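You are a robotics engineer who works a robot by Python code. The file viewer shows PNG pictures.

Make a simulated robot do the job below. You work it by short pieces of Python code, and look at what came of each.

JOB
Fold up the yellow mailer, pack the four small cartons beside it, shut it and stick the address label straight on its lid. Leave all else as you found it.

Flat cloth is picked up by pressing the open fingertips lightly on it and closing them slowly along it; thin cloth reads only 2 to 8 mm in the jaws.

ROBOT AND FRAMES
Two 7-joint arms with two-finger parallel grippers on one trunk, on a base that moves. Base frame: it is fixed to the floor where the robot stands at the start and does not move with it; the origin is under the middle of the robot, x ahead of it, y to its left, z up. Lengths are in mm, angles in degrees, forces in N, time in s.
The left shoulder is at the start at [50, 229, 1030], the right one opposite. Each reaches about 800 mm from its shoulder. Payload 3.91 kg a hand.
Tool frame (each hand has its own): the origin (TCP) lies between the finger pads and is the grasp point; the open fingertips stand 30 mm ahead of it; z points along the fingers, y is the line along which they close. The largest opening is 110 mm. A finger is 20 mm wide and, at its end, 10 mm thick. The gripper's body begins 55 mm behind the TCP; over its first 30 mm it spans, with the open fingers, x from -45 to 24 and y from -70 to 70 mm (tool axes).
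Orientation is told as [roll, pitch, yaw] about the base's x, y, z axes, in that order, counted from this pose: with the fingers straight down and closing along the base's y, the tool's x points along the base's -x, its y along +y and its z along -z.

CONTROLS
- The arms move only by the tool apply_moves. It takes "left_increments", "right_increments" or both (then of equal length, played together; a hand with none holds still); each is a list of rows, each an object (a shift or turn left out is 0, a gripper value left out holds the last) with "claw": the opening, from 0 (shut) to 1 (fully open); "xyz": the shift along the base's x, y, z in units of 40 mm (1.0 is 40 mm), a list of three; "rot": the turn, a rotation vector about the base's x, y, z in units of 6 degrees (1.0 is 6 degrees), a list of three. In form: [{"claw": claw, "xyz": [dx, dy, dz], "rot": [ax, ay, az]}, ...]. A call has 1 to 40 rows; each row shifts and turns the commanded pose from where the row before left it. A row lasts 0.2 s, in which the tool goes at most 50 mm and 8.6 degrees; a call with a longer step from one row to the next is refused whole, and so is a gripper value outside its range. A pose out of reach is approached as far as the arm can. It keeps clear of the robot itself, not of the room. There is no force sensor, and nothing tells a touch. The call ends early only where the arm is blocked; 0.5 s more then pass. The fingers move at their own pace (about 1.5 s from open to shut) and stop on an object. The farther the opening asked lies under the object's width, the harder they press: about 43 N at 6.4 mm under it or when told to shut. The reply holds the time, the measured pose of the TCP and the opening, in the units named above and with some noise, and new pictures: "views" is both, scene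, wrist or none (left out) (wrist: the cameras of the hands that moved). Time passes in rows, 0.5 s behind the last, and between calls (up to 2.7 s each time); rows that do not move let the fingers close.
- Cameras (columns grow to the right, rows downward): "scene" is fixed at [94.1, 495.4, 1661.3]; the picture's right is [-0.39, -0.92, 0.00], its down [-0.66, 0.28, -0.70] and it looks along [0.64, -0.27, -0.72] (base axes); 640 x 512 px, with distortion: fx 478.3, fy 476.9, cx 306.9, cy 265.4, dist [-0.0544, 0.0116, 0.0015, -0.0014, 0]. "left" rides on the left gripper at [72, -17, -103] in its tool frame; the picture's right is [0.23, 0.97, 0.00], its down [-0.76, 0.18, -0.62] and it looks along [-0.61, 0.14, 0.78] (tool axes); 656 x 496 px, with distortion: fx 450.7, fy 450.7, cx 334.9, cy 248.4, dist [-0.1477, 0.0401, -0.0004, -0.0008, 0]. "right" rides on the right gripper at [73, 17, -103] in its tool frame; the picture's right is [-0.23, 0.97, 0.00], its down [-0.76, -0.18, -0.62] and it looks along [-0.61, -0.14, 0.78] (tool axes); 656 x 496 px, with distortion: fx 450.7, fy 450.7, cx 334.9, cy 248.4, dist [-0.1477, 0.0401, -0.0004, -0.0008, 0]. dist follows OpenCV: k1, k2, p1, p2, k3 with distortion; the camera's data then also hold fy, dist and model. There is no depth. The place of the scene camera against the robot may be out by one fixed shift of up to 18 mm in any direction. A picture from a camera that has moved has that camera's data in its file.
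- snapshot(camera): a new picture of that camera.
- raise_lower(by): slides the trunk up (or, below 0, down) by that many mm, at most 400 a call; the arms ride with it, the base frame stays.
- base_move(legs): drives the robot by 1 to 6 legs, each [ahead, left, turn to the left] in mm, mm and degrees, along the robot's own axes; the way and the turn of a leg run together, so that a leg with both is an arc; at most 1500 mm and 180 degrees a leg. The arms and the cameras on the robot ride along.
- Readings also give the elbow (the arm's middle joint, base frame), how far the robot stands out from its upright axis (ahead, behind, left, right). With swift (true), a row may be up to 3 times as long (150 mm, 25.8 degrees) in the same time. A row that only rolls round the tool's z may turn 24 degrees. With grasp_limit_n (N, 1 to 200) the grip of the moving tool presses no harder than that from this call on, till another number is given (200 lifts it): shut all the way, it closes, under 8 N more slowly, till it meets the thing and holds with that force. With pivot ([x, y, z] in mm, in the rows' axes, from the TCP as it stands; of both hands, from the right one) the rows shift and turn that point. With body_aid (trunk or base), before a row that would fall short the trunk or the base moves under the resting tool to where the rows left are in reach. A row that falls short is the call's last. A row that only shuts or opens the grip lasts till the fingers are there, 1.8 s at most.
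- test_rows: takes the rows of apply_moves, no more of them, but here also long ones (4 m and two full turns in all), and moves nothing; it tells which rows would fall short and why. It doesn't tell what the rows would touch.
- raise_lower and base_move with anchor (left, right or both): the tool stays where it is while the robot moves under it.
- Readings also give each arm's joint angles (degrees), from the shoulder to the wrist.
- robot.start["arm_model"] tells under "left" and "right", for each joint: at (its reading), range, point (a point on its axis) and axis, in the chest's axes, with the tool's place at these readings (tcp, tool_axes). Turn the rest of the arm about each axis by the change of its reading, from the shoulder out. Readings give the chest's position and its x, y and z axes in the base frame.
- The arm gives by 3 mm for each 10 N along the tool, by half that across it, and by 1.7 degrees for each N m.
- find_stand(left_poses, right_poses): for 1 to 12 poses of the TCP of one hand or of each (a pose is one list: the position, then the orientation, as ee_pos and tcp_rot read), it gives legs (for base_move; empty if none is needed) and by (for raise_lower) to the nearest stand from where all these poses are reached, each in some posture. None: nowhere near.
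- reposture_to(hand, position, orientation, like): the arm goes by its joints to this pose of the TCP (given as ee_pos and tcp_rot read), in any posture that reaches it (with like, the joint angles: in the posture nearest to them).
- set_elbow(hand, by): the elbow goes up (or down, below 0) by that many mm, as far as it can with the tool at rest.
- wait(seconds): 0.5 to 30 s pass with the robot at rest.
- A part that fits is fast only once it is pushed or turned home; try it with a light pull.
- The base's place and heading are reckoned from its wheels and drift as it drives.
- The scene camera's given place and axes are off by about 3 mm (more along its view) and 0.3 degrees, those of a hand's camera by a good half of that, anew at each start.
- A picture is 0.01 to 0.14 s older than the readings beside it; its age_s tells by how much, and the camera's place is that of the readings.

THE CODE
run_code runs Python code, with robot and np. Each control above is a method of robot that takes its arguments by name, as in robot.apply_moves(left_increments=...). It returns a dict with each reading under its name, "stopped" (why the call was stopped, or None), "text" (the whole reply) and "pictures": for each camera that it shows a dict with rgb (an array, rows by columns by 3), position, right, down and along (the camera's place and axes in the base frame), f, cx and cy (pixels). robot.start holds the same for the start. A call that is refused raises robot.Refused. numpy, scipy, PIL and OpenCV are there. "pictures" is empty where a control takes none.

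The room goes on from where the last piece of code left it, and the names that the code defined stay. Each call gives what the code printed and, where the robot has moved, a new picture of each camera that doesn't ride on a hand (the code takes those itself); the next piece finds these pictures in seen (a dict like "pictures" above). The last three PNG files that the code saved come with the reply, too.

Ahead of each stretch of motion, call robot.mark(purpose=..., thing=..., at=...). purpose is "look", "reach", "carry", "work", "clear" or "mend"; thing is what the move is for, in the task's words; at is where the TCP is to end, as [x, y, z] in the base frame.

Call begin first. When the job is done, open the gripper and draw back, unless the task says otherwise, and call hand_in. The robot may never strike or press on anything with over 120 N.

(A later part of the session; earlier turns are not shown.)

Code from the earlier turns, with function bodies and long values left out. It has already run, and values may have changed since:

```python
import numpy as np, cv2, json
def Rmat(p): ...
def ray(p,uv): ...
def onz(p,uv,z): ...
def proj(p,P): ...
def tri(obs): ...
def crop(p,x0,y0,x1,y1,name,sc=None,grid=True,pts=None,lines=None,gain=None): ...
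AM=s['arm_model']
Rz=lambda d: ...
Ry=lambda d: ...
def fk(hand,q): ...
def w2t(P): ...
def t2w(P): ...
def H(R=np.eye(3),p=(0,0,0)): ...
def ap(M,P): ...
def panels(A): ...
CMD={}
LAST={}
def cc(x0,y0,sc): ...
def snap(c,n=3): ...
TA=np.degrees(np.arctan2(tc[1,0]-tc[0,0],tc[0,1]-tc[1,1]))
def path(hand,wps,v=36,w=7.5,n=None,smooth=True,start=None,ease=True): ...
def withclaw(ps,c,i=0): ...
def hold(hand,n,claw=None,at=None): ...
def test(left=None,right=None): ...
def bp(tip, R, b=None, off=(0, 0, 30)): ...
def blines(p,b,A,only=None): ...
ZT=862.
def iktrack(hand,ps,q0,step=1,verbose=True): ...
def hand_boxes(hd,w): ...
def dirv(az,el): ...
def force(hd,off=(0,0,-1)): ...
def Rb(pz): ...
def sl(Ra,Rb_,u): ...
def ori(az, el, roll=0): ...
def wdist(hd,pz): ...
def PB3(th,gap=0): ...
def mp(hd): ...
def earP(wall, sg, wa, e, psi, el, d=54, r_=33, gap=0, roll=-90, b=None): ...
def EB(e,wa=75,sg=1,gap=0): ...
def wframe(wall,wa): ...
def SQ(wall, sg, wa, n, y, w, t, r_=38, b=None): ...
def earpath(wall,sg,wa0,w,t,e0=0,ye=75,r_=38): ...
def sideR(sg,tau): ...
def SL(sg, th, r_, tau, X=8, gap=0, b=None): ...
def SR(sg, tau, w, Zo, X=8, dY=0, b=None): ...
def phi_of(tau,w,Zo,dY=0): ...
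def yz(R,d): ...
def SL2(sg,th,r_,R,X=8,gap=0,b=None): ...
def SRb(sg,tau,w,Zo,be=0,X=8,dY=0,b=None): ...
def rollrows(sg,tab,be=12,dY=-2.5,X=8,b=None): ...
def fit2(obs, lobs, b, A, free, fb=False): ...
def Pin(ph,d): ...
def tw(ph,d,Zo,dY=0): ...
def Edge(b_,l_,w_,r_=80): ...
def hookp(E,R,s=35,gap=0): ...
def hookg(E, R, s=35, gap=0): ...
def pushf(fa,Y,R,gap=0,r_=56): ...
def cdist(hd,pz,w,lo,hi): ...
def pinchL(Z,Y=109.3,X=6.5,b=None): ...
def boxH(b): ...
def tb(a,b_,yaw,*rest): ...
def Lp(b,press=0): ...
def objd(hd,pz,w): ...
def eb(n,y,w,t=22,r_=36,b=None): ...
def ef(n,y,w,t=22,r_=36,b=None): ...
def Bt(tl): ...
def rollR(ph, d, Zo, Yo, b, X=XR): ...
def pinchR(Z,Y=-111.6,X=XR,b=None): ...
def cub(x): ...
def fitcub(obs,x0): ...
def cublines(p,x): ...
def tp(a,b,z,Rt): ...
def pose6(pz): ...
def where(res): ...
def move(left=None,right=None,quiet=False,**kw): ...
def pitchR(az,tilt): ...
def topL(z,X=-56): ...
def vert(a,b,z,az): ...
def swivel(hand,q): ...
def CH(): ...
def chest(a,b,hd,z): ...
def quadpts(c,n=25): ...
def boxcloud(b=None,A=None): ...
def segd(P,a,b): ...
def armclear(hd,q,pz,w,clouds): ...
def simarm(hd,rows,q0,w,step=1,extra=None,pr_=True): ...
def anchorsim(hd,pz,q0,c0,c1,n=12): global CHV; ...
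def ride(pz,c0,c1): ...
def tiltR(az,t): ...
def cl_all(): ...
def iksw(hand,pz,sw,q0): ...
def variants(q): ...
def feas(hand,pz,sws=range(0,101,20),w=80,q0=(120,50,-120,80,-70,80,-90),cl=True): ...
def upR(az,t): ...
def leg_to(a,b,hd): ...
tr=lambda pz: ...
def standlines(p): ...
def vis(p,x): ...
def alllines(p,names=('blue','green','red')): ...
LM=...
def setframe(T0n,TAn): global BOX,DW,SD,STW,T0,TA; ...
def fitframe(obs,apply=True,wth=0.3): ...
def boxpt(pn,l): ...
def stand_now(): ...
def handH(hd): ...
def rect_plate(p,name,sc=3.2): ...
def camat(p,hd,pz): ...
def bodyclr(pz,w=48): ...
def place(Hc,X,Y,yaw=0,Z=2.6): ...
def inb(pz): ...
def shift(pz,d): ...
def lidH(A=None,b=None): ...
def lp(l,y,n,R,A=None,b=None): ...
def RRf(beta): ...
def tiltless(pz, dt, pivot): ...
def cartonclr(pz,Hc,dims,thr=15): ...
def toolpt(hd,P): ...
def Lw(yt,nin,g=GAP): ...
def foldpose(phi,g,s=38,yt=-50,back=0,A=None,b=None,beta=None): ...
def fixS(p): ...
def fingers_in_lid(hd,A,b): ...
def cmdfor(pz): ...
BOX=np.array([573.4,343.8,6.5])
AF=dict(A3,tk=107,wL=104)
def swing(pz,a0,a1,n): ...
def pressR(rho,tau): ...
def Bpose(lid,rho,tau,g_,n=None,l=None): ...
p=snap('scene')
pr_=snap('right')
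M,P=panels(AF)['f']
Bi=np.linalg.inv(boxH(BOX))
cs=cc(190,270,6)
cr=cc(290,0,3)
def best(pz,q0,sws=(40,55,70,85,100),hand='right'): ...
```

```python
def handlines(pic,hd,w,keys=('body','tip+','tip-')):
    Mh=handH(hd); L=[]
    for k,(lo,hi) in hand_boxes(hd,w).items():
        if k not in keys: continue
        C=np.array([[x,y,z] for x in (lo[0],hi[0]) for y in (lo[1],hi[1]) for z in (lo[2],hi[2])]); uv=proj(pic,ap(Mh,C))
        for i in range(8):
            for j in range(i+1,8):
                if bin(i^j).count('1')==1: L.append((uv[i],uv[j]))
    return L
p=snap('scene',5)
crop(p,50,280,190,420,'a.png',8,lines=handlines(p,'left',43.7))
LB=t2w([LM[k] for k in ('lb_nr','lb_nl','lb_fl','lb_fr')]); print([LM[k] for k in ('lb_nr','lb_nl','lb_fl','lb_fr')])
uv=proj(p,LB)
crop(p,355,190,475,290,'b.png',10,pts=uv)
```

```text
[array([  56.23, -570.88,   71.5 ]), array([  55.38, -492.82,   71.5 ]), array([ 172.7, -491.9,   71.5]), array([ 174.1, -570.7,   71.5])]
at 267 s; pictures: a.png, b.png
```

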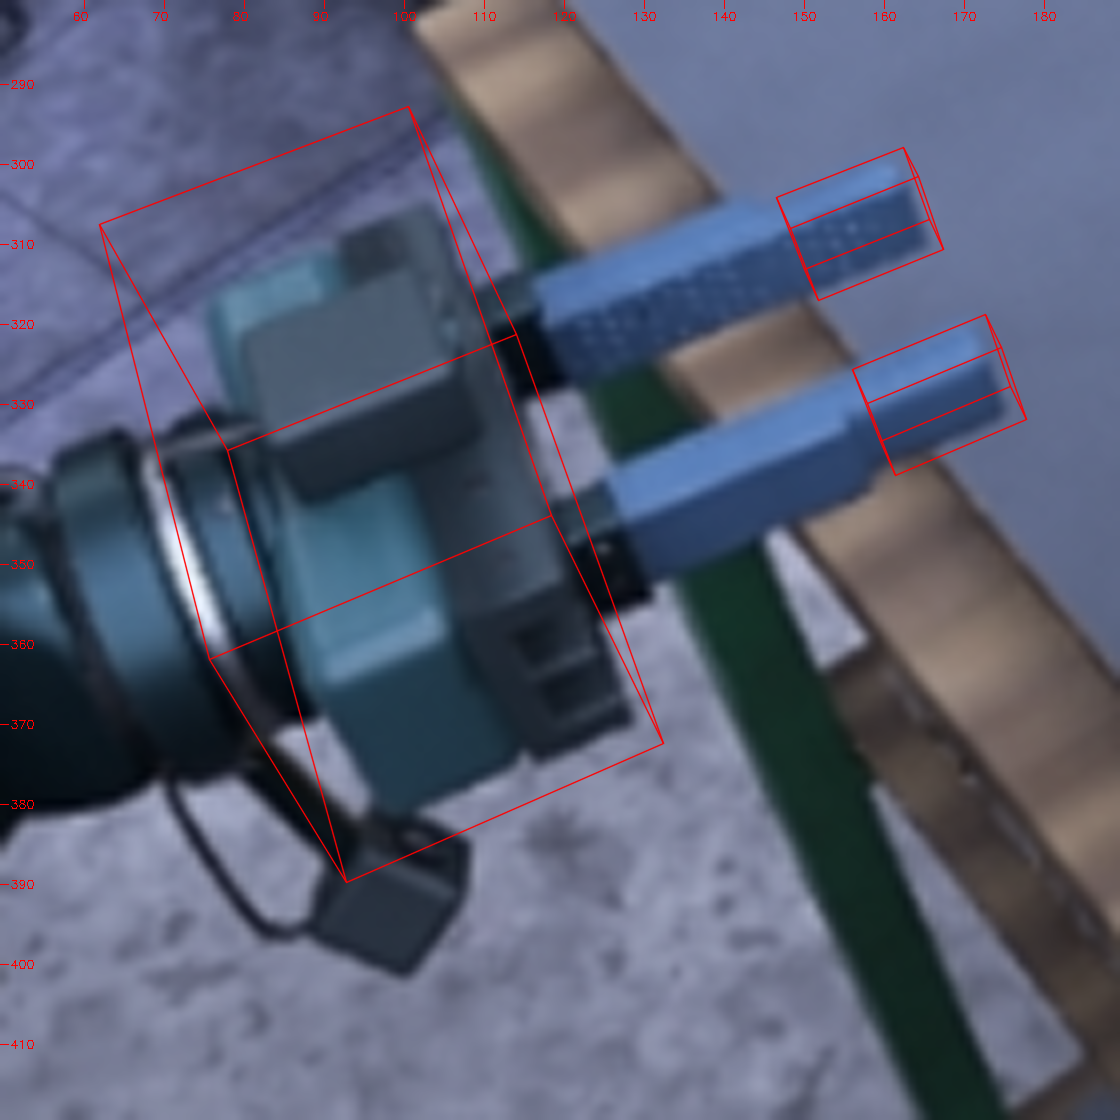

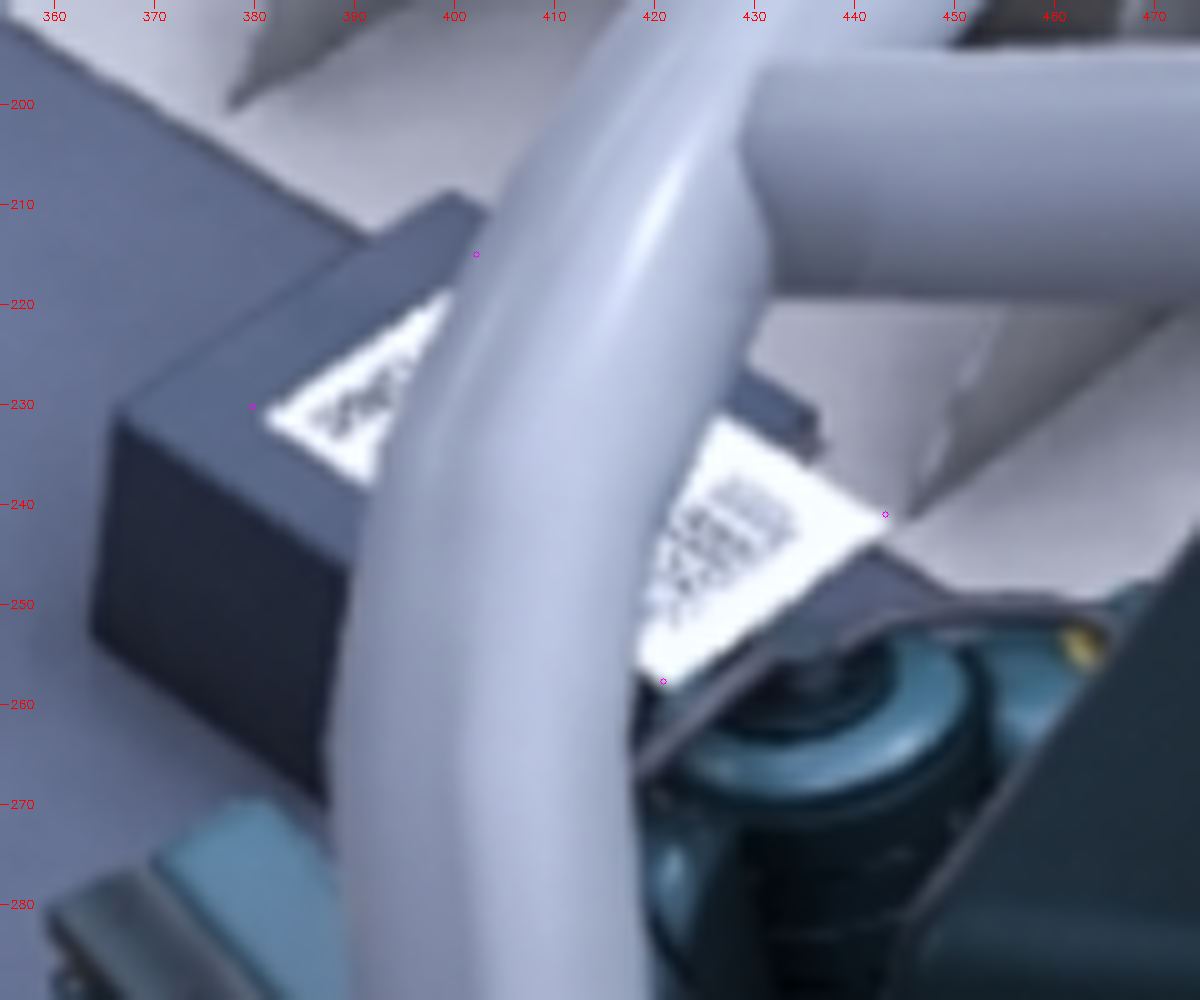

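```python
qR=np.array(LAST['right_joint angles'],float)
AZ=40; Rp=ori(AZ,0,0); d=dirv(AZ,0); c=CMD['right']
GP=np.array([71,-535,71.5])
pre=tp(*(GP-48*d),Rp)
mid=tp(8,-330,125,sl(Rz(-TA)@c[1],Rp,0.45))
mid2=tp(8,-490,92,sl(Rz(-TA)@c[1],Rp,0.92))
rows=withclaw(path('right',[mid,mid2,pre]),28,1)
r=test(right=rows); simarm('right',rows,qR,40,step=2)
```

```text
16 rows: every row is in reach
0 [  10. -210.  119.] [  48.   75.  -80.  124.   -7.   27. -116.] 0.0 sw 83 d 319 {'stand': (165, 'fore'), 'disp': (67, 'wrist'), 'box': (37, 'tip+')}
2 [   9. -250.  122.] [  41.   80.  -78.  123.    9.   34. -120.] 0.0 sw 76 d 327 {'stand': (148, 'wrist'), 'disp': (65, 'wr'), 'box': (37, 'tip+')}
4 [   8. -293.  124.] [  38.   86.  -79.  121.   20.   42. -118.] 0.0 sw 68 d 335 {'stand': (134, 'wrist'), 'disp': (58, 'body'), 'box': (64, 'tip+')}
6 [   8. -338.  125.] [  36.   91.  -81.  119.   29.   49. -113.] 0.0 sw 60 d 345 {'stand': (123, 'wr'), 'disp': (48, 'body'), 'box': (103, 'tip+')}
8 [   6. -383.  120.] [  34.   95.  -84.  116.   35.   56. -104.] 0.0 sw 53 d 358 {'stand': (119, 'wr'), 'disp': (50, 'body'), 'box': (143, 'tip+')}
10 [   5. -432.  108.] [ 31.  97. -86. 111.  40.  61. -94.] 0.0 sw 45 d 376 {'stand': (103, 'body'), 'disp': (42, 'tip+'), 'box': (187, 'tip+')}
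12 [   8. -485.   93.] [ 29.  98. -88. 105.  44.  65. -80.] 0.0 sw 40 d 401 {'stand': (70, 'cam'), 'disp': (38, 'tip+'), 'box': (236, 'tip+')}
14 [  28. -551.   76.] [ 29.  95. -86.  91.  43.  69. -65.] 0.0 sw 40 d 455 {'stand': (39, 'body'), 'disp': (26, 'tip+'), 'box': (296, 'tip+')}
15 [  34. -566.   72.] [ 30.  94. -86.  87.  42.  70. -62.] 0.0 sw 40 d 468 {'stand': (34, 'body'), 'disp': (24, 'tip-'), 'box': (309, 'tip+')}
min {'stand': (34, 'body', 15), 'disp': (24, 'tip-', 15), 'box': (36, 'tip+', 1)} maxerr 0.0
at 267 s; pictures: scene
```

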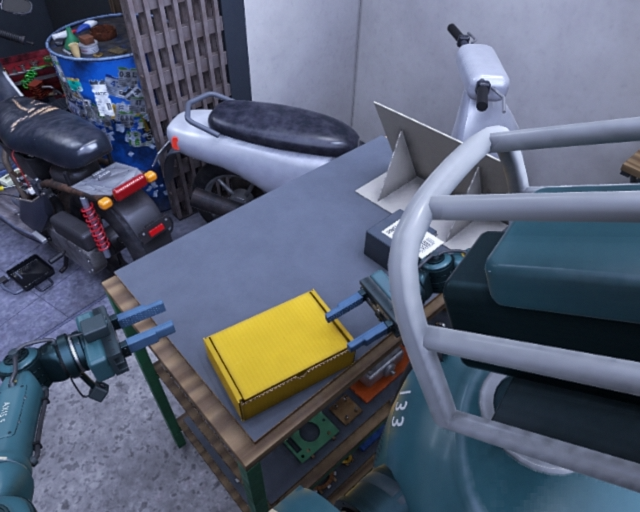

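```python
o=iktrack('right',rows,qR,verbose=False); q=o[-1][0]
P=ap(CH(),fk('right',q)[2]); print(w2t(P).round())
ps=[ (k,v) for k,v in globals().items() if isinstance(v,dict) and 'rgb' in v and 'position' in v]
print(len(ps))
out=[]
for k,v in ps:
    try:
        c_=(np.array([P[3],P[5]])-np.array(v['position']))@Rmat(v).T
        uv=proj(v,np.array([P[3],P[5]]))
        if (c_[:,2]>100).all() and (np.hypot(c_[:,0],c_[:,1])<0.9*c_[:,2]).all(): out.append((k,np.round(v['position']).tolist(),uv.round().tolist()))
    except Exception as e: pass
for x in out[:60]: print(x)
s0=robot.start['pictures']['scene']
crop(s0,320,100,640,400,'a.png',3,pts=proj(s0,P))
```

```text
[[-292. -277.  318.]
 [-293. -341.  318.]
 [-298. -434.  323.]
 [-297. -652.  318.]
 [-246. -683.  241.]
 [-134. -707.   72.]
 [ -92. -672.   72.]]
34
('p', [95.0, 503.0, 1650.0], [[686.0, 220.0], [553.0, 258.0]])
('S0', [94.0, 495.0, 1661.0], [[692.0, 235.0], [558.0, 270.0]])
('Sm', [94.0, 495.0, 1661.0], [[692.0, 235.0], [558.0, 270.0]])
('S1', [87.0, 497.0, 1650.0], [[691.0, 224.0], [557.0, 261.0]])
('S3', [87.0, 497.0, 1650.0], [[691.0, 224.0], [557.0, 261.0]])
('S4', [87.0, 497.0, 1650.0], [[691.0, 224.0], [557.0, 261.0]])
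('ps', [95.0, 503.0, 1650.0], [[686.0, 220.0], [553.0, 258.0]])
('S5', [87.0, 497.0, 1650.0], [[691.0, 224.0], [557.0, 261.0]])
('S6', [87.0, 497.0, 1650.0], [[691.0, 224.0], [557.0, 261.0]])
('Sc', [87.0, 497.0, 1650.0], [[691.0, 224.0], [557.0, 261.0]])
('S1d', [100.0, 503.0, 1650.0], [[692.0, 224.0], [557.0, 262.0]])
at 267 s; pictures: a.png
```

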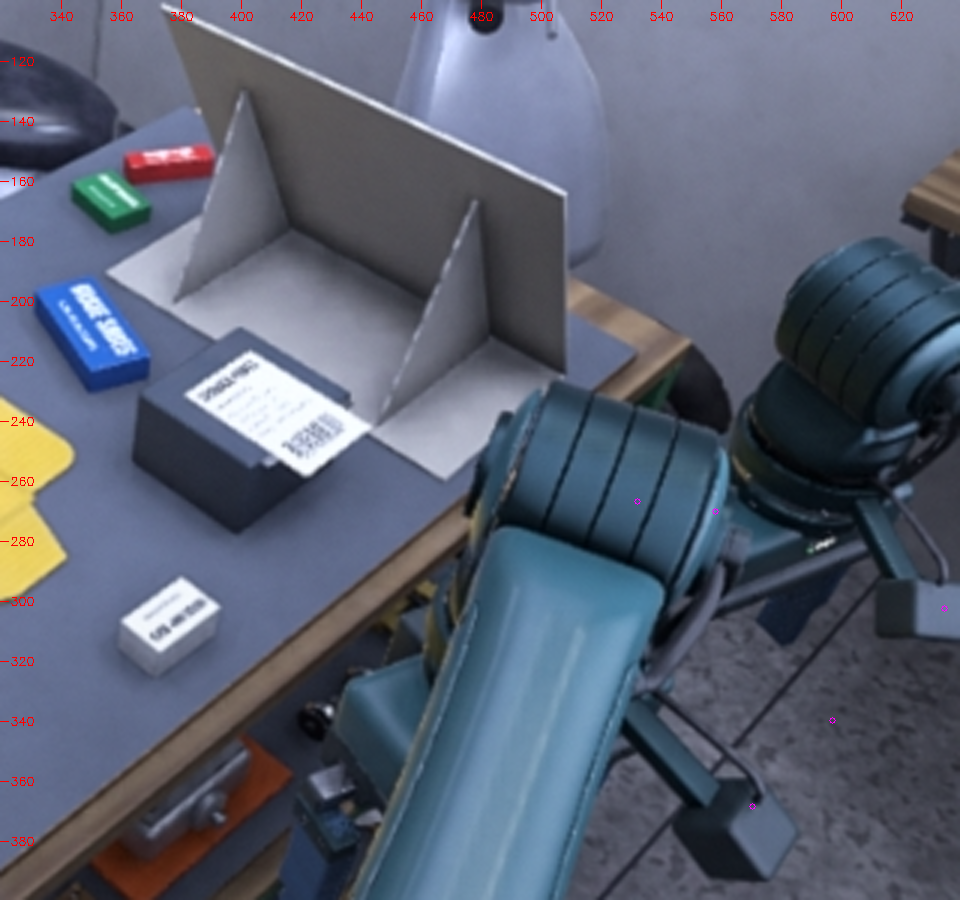

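```python
robot.mark(purpose='reach',thing='address label',at=[float(x) for x in tp(*GP,Rp)[0]])
r=move(right=rows)
pr_=snap('right',5); p=snap('scene',4)
uv=proj(pr_,LB)
crop(pr_,0,0,656,496,'r.png',2,pts=uv)
print(uv.round(1), w2t(r['right_elbow']), stand_now())
```

```text
t 270.4 stopped None
left [ 618.1  540.  1037.9] [-93.6 -85.6   9.8] w 42.0 err [ 1.27 -0.64  0.66] [-0.29  0.11 -0.13] q [  80.   42. -100.   62.    5.   81.   75.] elb [ 311.  725. 1136.]
right [ 633.7 -112.5  934.2] [-90.1  -0.2 147.7] w 28.3 err [ 0.75 -1.2   0.7 ] [0.19 0.12 0.27] q [ 24.  93. -80.  87.  42.  71. -62.] elb [ 361. -266. 1181.]
[[ 323.7  107.8]
 [ 355.3  183. ]
 [ 322.6   -3.3]
 [ 284.8 -129.3]] [-295.03 -651.42  318.9 ] [np.float64(-339.2649970958818), np.float64(-111.3656983186318), np.float64(-0.9881754402447385), np.float64(1179.9)]
at 270 s; pictures: scene, r.png
```

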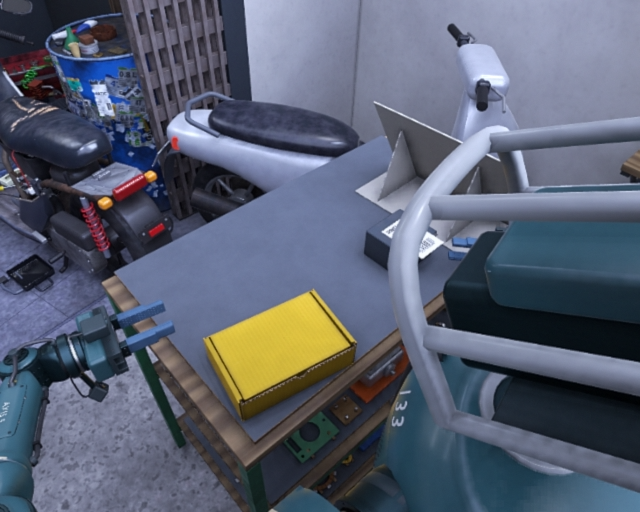

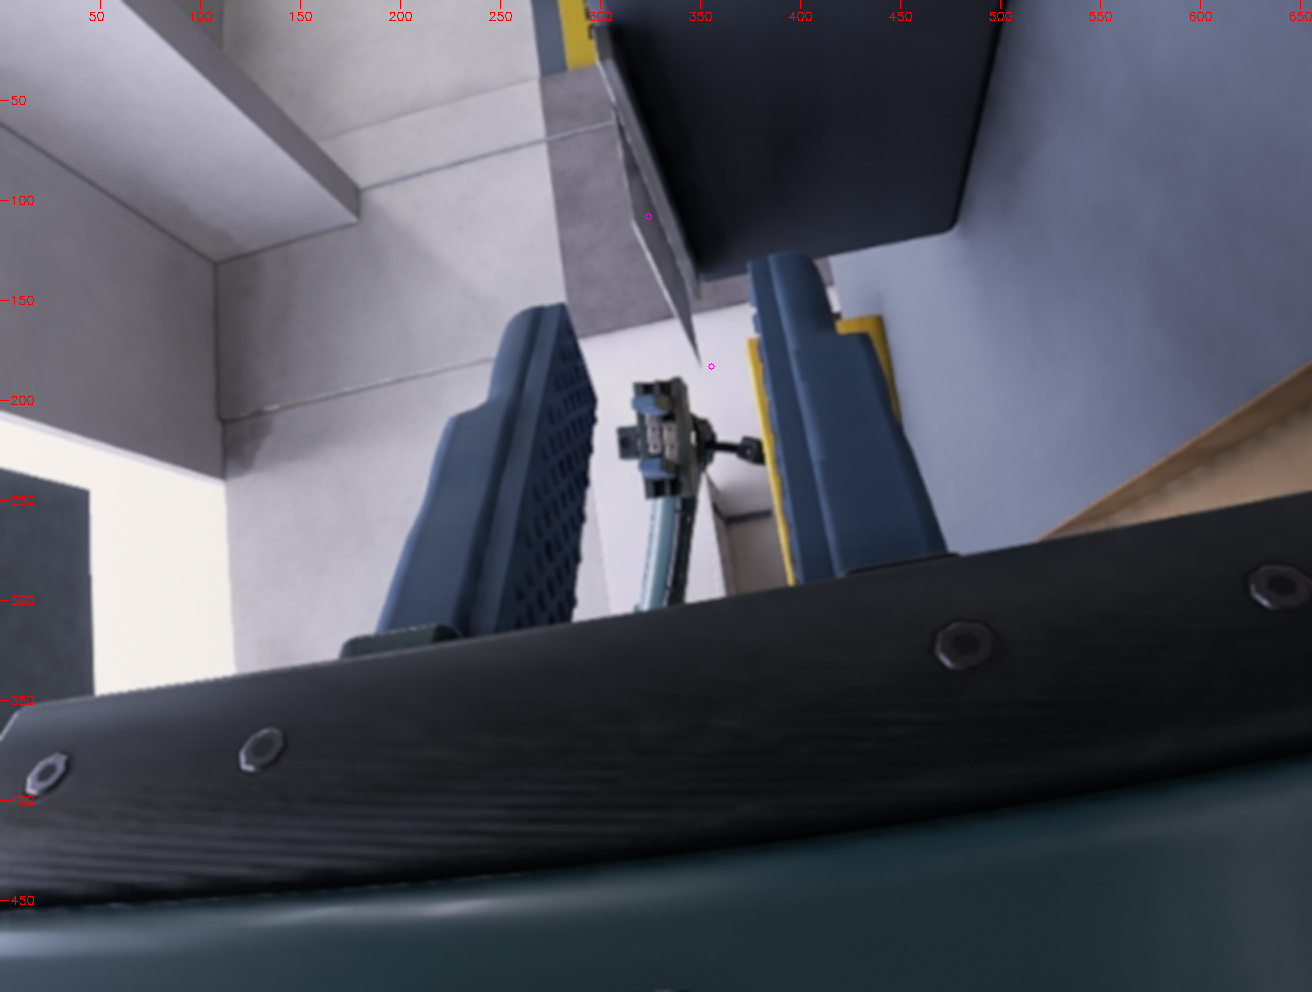

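```python
crop(pr_,270,0,400,200,'r.png',6,gain=0.7)
crop(p,400,205,490,275,'s.png',12)
```

```text
at 270 s; pictures: r.png, s.png
```

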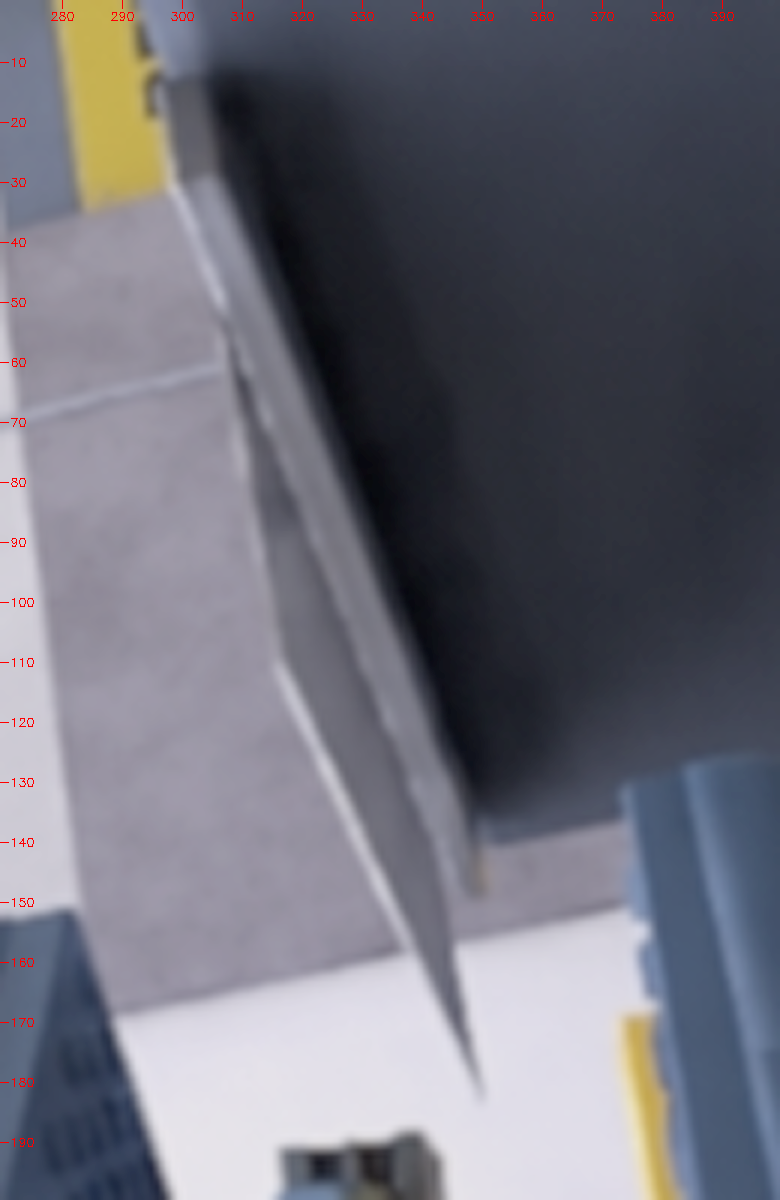

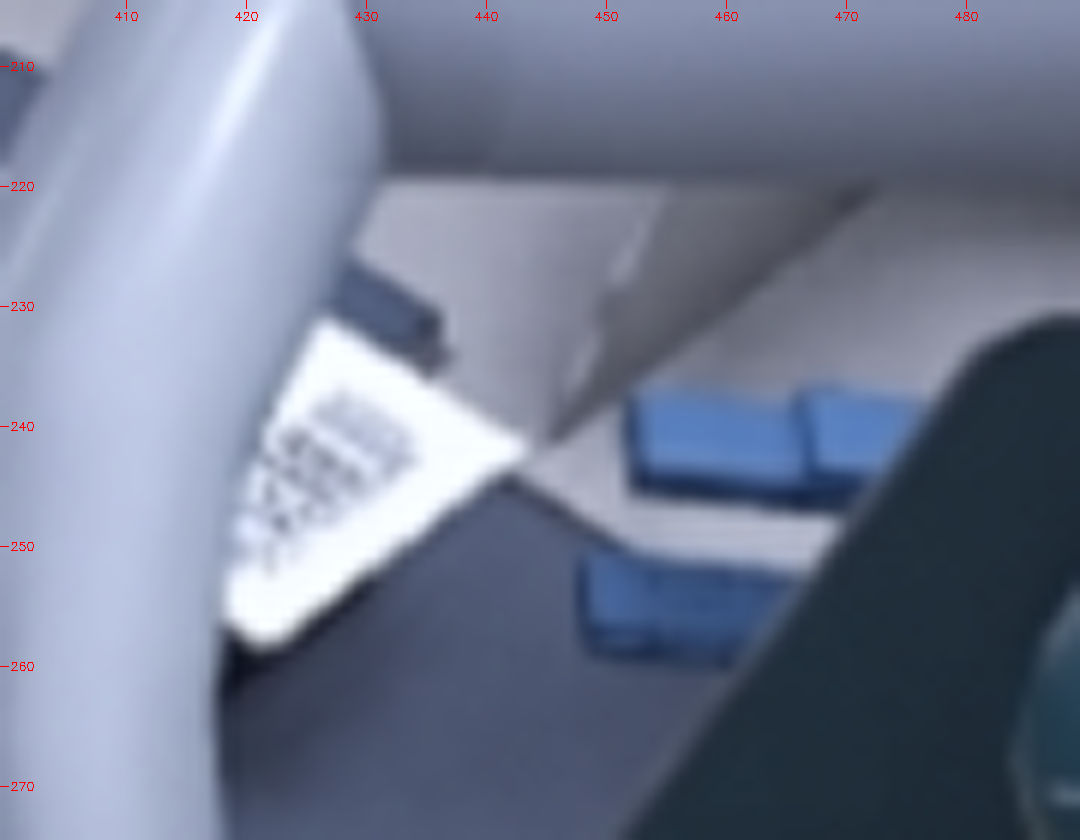

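```python
NR,e1=tri([(pr_,(316,110.5)),(p,(443.8,241.9))]); NL,e2=tri([(pr_,(350.3,184)),(p,(421.6,259.0))])
print(w2t(NR).round(1),e1,w2t(NL).round(1),e2, np.linalg.norm(NR-NL))
zl=(NR[2]+NL[2])/2
for nm,uv,z in [('bar R top near',(298.5,30.5),zl-1),('bar R top near',(298.5,30.5),zl-1.5),('bar R bot near',(305.5,29),zl-3.5),('bar L bottom near',(348.5,149),zl-3.5),('label R edge meets bar',(307,53),zl)]:
    print(nm,w2t(onz(pr_,uv,z)).round(1))
# intersect the ray of the point where the right edge passes the bar with the plane b = edge
def onb(pic,uv,b):
    o=w2t(pic['position']); d=ray(pic,uv)[0]@Rz(TA); return o+d*(b-o[1])/d[1]
print('edge meets bar',onb(pr_,(307,53),w2t(NR)[1]).round(1))
print('bar R end', [onb(pr_,u,b_).round(1) for b_ in (-580,-585) for u in [(298.5,30.5),(305.5,29),(297,13)]])
print('bar L end', [onb(pr_,(348.5,149),b_).round(1) for b_ in (-480,-485)])
print('dispenser bottom-left near corner', w2t(onz(pr_,(477,114),ZT)).round(1))
Mh=handH('right'); print('tip',w2t(ap(Mh,[0,0,30])).round(1), 'corners in tool',ap(np.linalg.inv(Mh),np.array([NR,NL])).round(1))
crop(pr_,200,0,520,320,'r.png',4,lines=handlines(pr_,'right',30,('tip+','tip-')))
```

```text
[  54.4 -570.7   72.7] [array([5.  , 3.06]), array([-0.04, -0.89])] [  53.7 -492.    72.6] [array([3.66, 2.92]), array([-0.27, -1.07])] 78.71118217968093
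bar R top near [[  66.9 -598.7   71.6]]
bar R top near [[  64.3 -601.9   71.1]]
bar R bot near [[  64.3 -601.8   69.1]]
bar L bottom near [[  58.8 -527.6   69.1]]
label R edge meets bar [[  71.  -581.9   72.6]]
edge meets bar [  79.2 -570.7   74.3]
bar R end [array([  82.1, -580. ,   74.6]), array([  82. , -580. ,   72.2]), array([  89.4, -580. ,   74.2]), array([  78. , -585. ,   73.8]), array([  77.9, -585. ,   71.5]), array([  85. , -585. ,   73.4])]
bar L end [array([  79.8, -480. ,   73. ]), array([  77.6, -485. ,   72.6])]
dispenser bottom-left near corner [[  88.8 -471.6    0. ]]
tip [  34.5 -567.1   72.3] corners in tool [[ 15.6  -0.5  42.9]
 [-44.9  -0.   93.2]]
at 270 s; pictures: r.png
```

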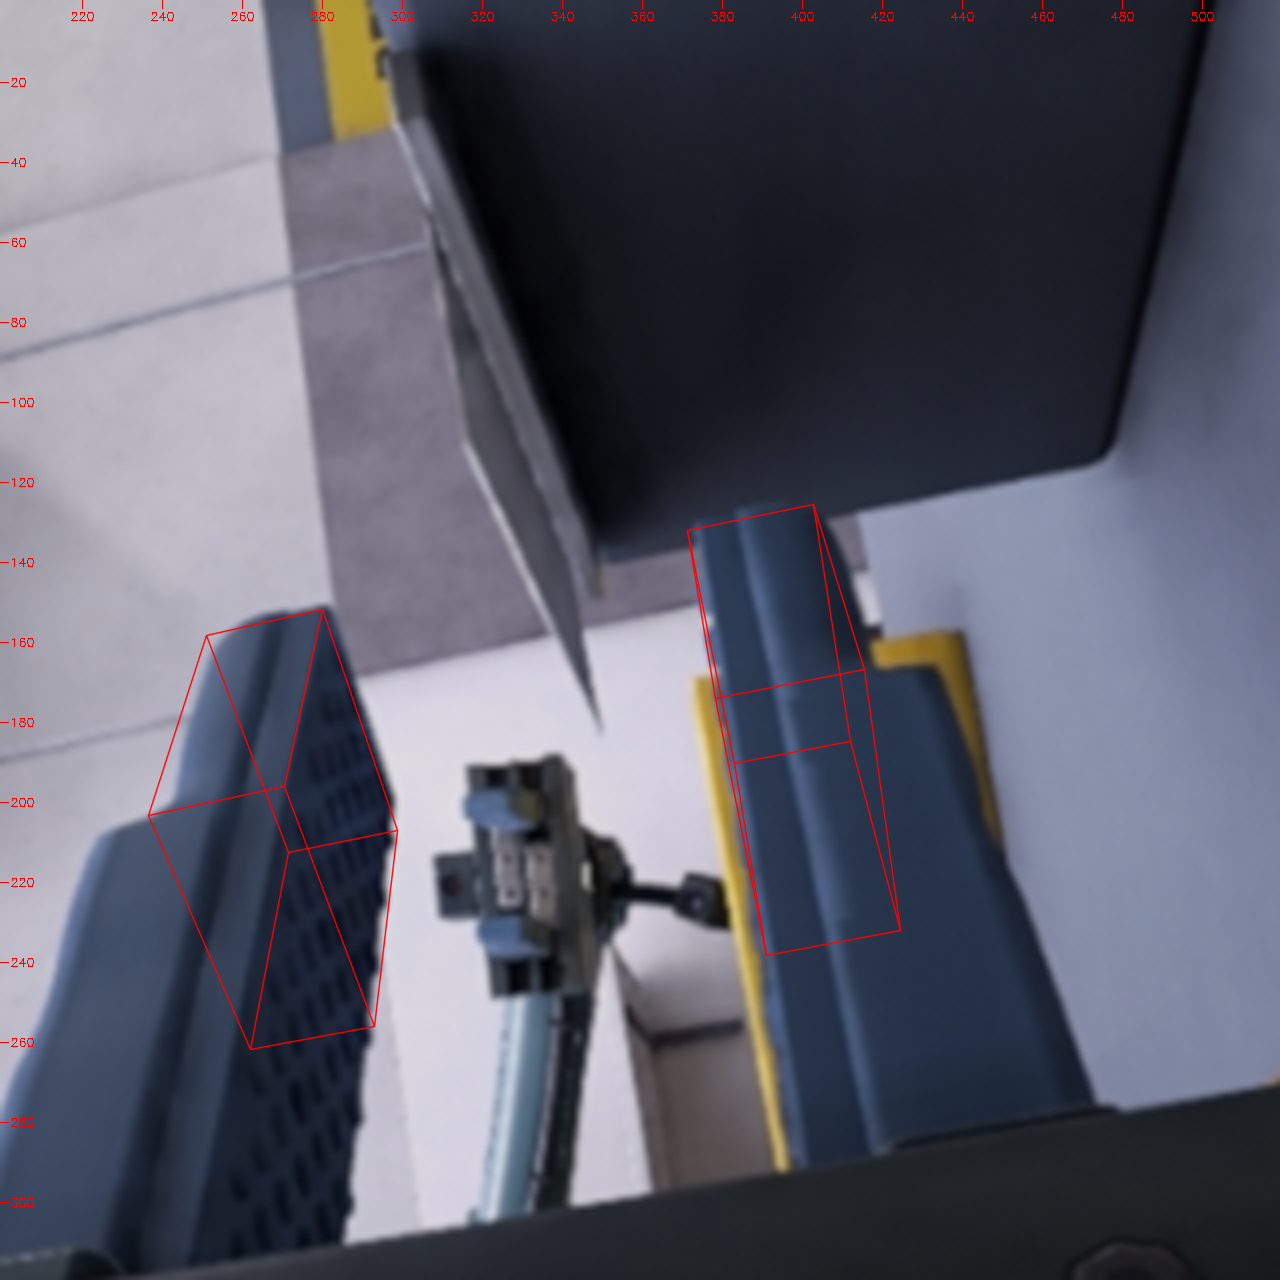

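```python
a1=onb(pr_,(316,110.5),-570.7); a2=onb(pr_,(350.3,184),-492.0); print(a1.round(1),a2.round(1))
zlab=(a1[2]+a2[2])/2; print(zlab)
GP=np.array([69.5,-532,zlab-0.9])
pk=tp(*GP,Rp)
rows=withclaw(path('right',[pk],v=18),14,0)
robot.mark(purpose='reach',thing='address label',at=[float(x) for x in pk[0]])
r=move(right=rows)
pr2=snap('right',4)
crop(pr2,200,0,520,320,'r.png',4,gain=0.8)
print(w2t(ap(handH('right'),[0,0,30])).round(1))
```

```text
[  56.  -570.7   74.3] [  55.7 -492.    74.1]
74.19778364635704
t 271.7 stopped None
left [ 618.1  539.8 1037.9] [-93.7 -85.6   9.8] w 42.0 err [ 1.27 -0.84  0.66] [-0.3   0.11 -0.23] q [  80.   42. -100.   62.    5.   81.   75.] elb [ 311.  725. 1136.]
right [655.5 -69.9 934.9] [-90.1  -0.1 147.7] w 14.4 err [-0.96 -1.47 -0.4 ] [0.14 0.03 0.27] q [ 26.  90. -77.  90.  42.  62. -62.] elb [ 366. -264. 1167.]
[  68.1 -533.    73. ]
at 272 s; pictures: scene, r.png
```

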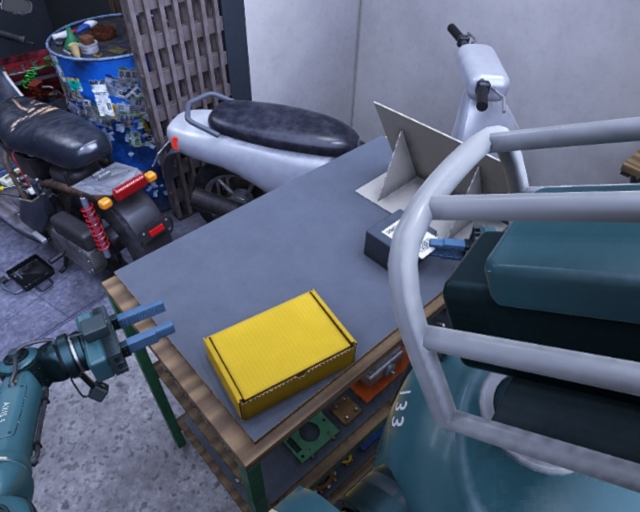

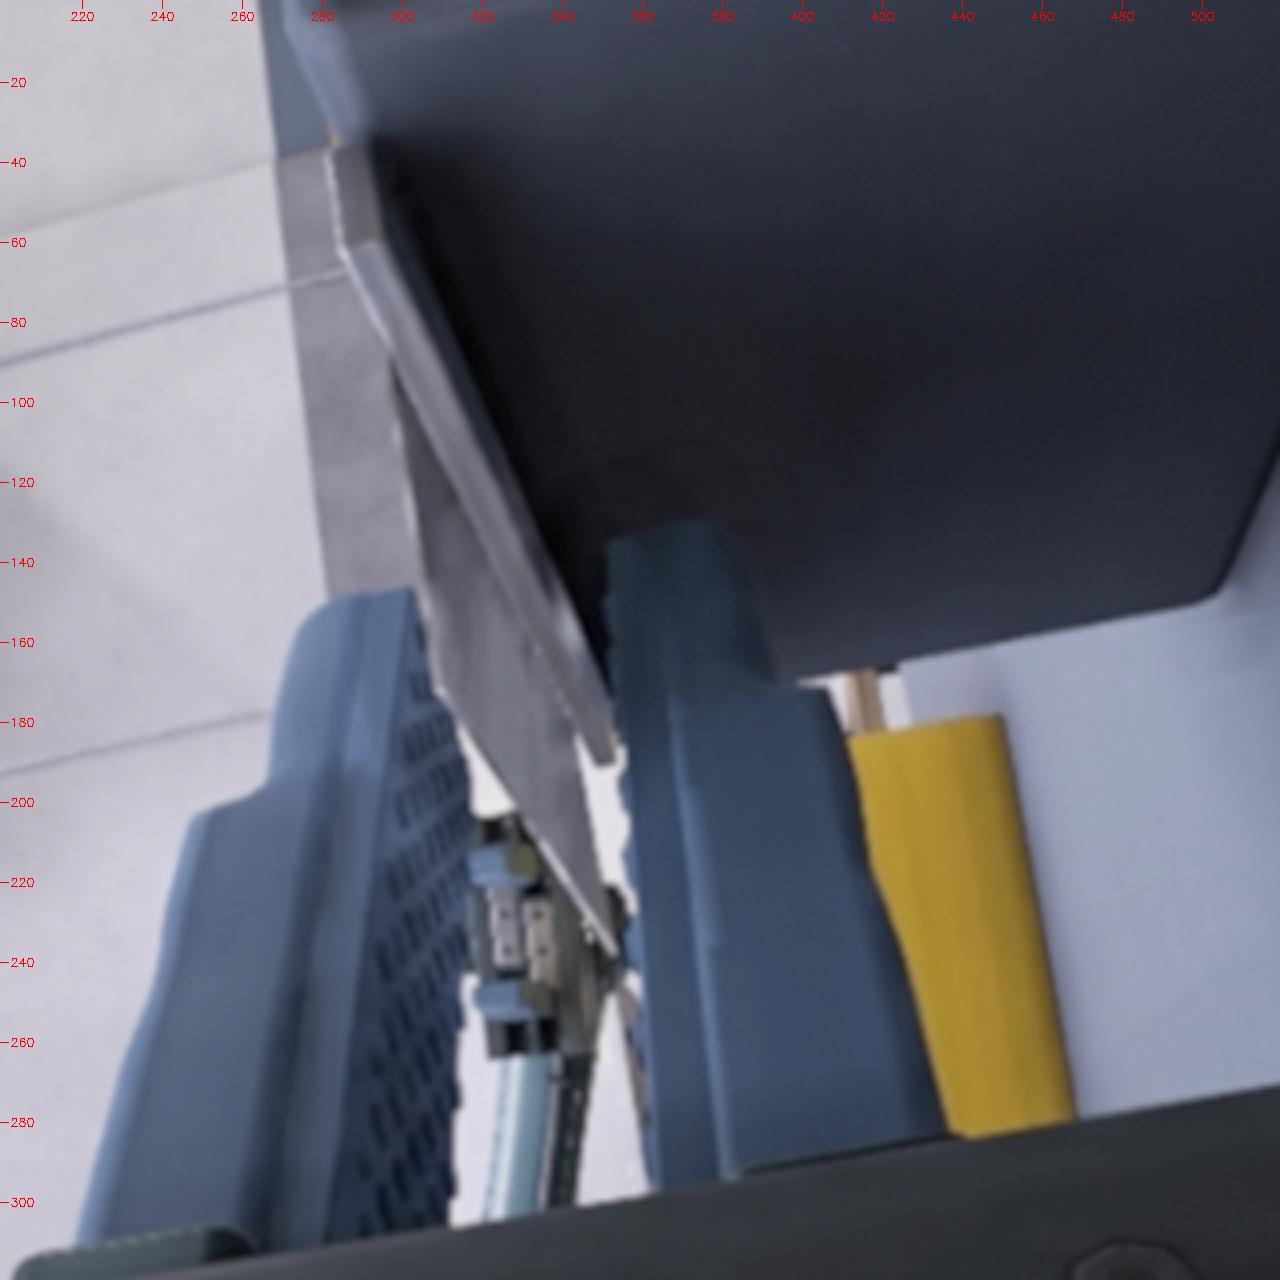

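```python
Mi=np.linalg.inv(handH('right'))
for nm,u1,u2 in [('NR',(316,110.5),(309,172)),('NL',(350.3,184),(354.5,241.5)),('barR',(298.5,30.5),(285.5,63)),('barRb',(305.5,29),(294,60.5)),('barL',(348.5,149),(351.5,190))]:
    X,e=tri([(pr_,u1),(pr2,u2)]); print(nm,w2t(X).round(1),'tool',ap(Mi,X).round(1),np.round(e,1).tolist())
print(onb(pr2,(309,172),-570.7).round(1),onb(pr2,(354.5,241.5),-492).round(1))
print('finger corners',w2t(ap(handH('right'),np.array([[11,0,30],[-11,0,30]]))).round(1))
```

```text
NR [  54.7 -573.4   74.4] tool [22.2 -1.5 -6.3] [[-1.6, -0.2], [2.2, 0.3]]
NL [  50.  -508.1   73.1] tool [-30.7  -0.1  32.4] [[-0.9, 0.1], [1.1, -0.1]]
barR [  75.3 -588.7   73.5] tool [47.2 -0.7 -0.5] [[-1.1, -0.5], [1.5, 0.7]]
barRb [  75.3 -588.7   71.4] tool [47.2  1.4 -0.5] [[-1.5, -0.7], [2.2, 0.9]]
barL [  80.1 -479.6   73.5] tool [-33.   -0.5  73.7] [[-0.9, 0.1], [1.1, -0.1]]
[  56.  -570.7   75.4] [  53.6 -492.    75.2]
finger corners [[  75.2 -541.4   72.9]
 [  60.9 -524.6   73. ]]
at 272 s; pictures: none, as the robot has not moved
```

```python
GP2=GP+[0.7,0.5,1.6]; pk=tp(*GP2,Rp)
rows=[[pk[0],pk[1],0]]+hold('right',3,at=pk)
r=move(right=rows)
pr3=snap('right',4); p=snap('scene',4)
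crop(pr3,200,0,520,320,'r.png',4,gain=0.8)
crop(p,355,190,475,290,'s.png',10,pts=proj(p,LB))
print(w2t(ap(handH('right'),[0,0,30])).round(1))
```

```text
t 272.5 stopped None
left [ 618.   540.  1037.9] [-93.8 -85.6  10. ] w 42.0 err [ 1.17 -0.64  0.66] [-0.3   0.11 -0.13] q [  80.   42. -100.   62.    5.   81.   75.] elb [ 311.  725. 1136.]
right [656.  -67.5 937.1] [-90.3   0.  147.7] w 0.2 err [-0.98  0.24  0.2 ] [ 0.25 -0.16  0.27] q [ 26.  91. -77.  91.  42.  62. -62.] elb [ 370. -264. 1167.]
[  69.2 -530.9   75.3]
at 273 s; pictures: scene, r.png, s.png
```

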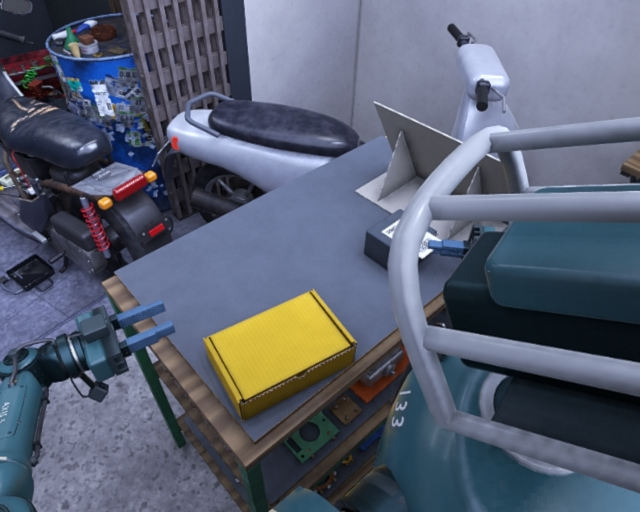

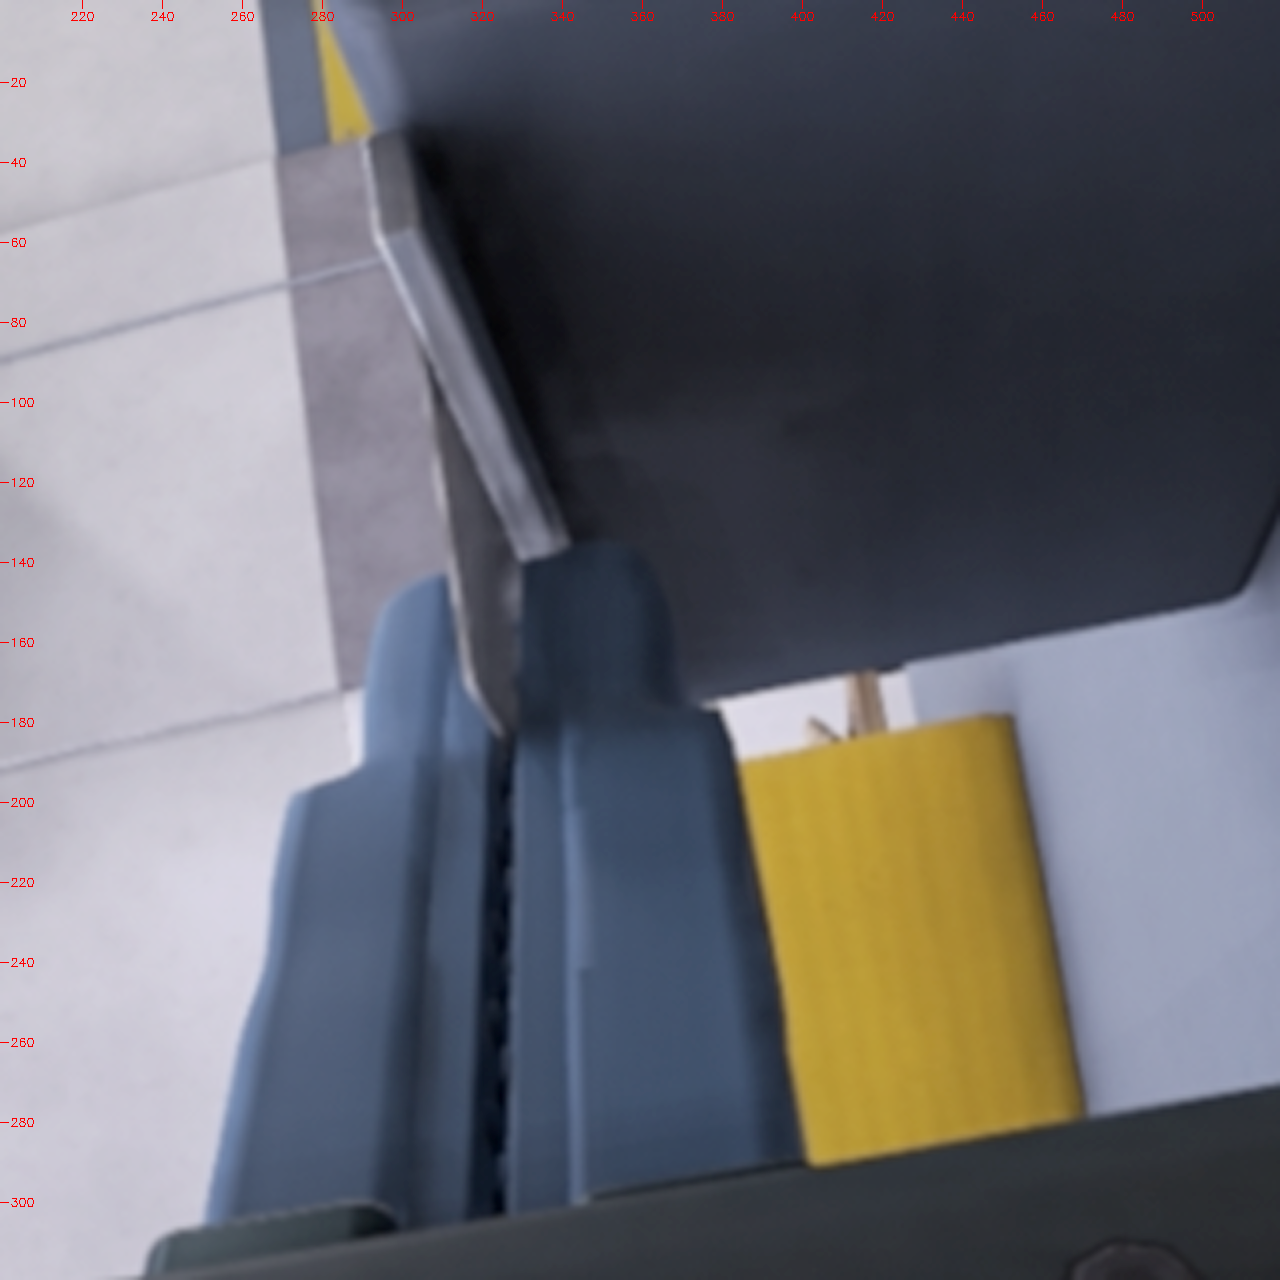

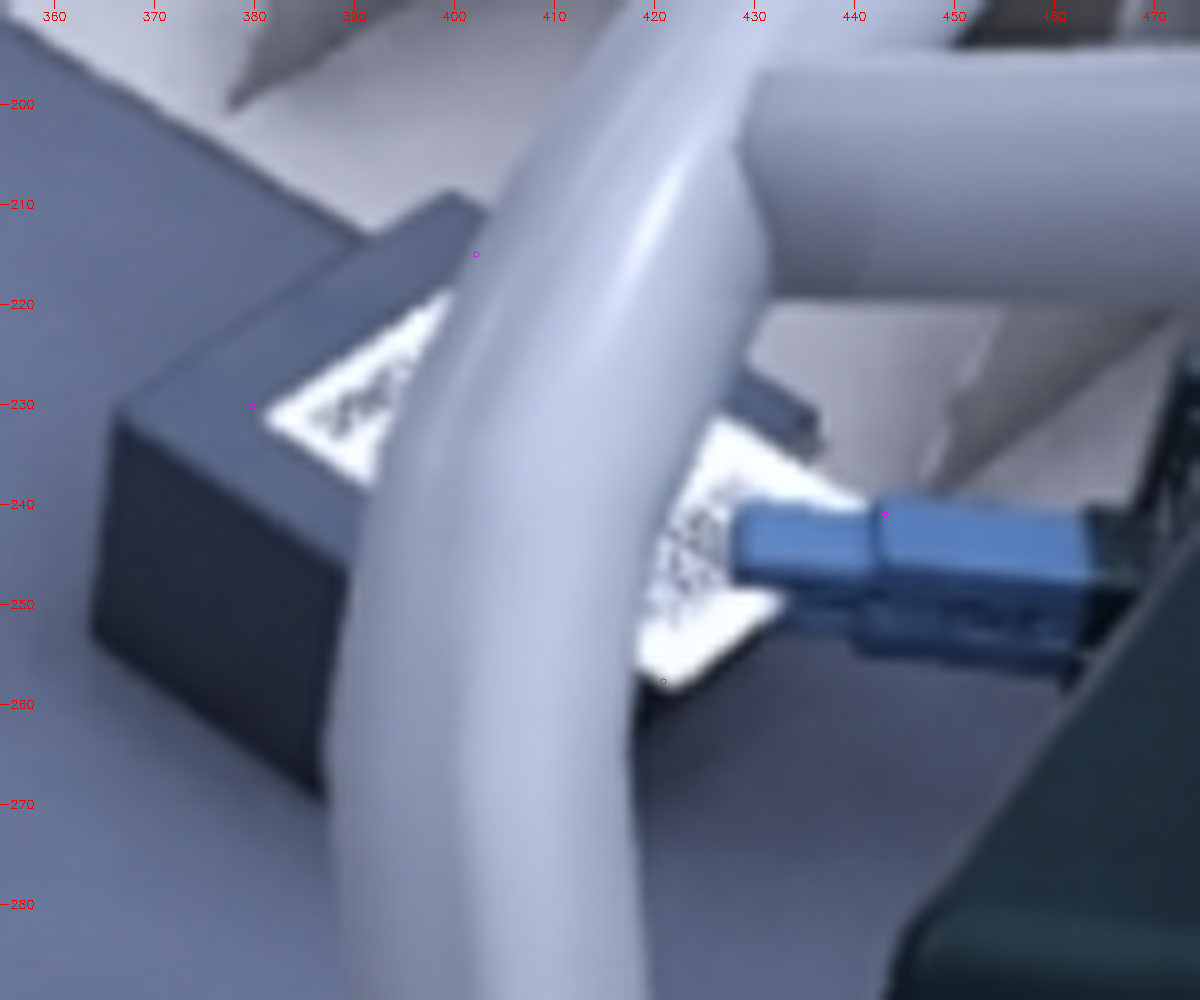

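```python
Hg=H(CMD['right'][1],CMD['right'][0])
LAB_T=np.array([[55.6,-570.7,GP2[2]],[55.0,-492.0,GP2[2]],[172.3,-491.2,GP2[2]],[172.9,-569.9,GP2[2]]])  # nr,nl,fl,fr
LABt=ap(np.linalg.inv(Hg),t2w(LAB_T)); print(LABt.round(1))
w1=tp(*(GP2+[-20,0,9]),Rp)
robot.mark(purpose='carry',thing='address label',at=[float(x) for x in bp([-41,-20,84],Ry(6.5)@Rp)[0]])
r=move(right=path('right',[w1],v=6))
pr4=snap('right',4); p=snap('scene',4)
Lw=ap(handH('right'),LABt)
crop(pr4,160,0,520,320,'r.png',4,gain=0.8,pts=proj(pr4,Lw))
crop(p,355,190,475,290,'s.png',10,pts=proj(p,Lw))
print(force('right',(0,0,0)).round(1))
```

```text
[[ 20.6   0.   -6.4]
 [-40.    0.   43.7]
 [ 34.8   0.  134.1]
 [ 95.4   0.   84. ]]
t 274.0 stopped None
left [ 618.1  539.9 1037.9] [-93.7 -85.7   9.8] w 42.0 err [ 1.27 -0.74  0.66] [-0.28  0.01 -0.23] q [  80.   42. -100.   62.    5.   81.   75.] elb [ 311.  725. 1136.]
right [637.3 -74.9 945.4] [-90.2  -0.2 147.8] w 0.2 err [-0.6  -1.16 -0.5 ] [0.28 0.06 0.37] q [ 25.  94. -78.  94.  44.  64. -64.] elb [ 357. -266. 1187.]
[-2.1 -3.9 -3.3]
at 274 s; pictures: scene, r.png, s.png
```

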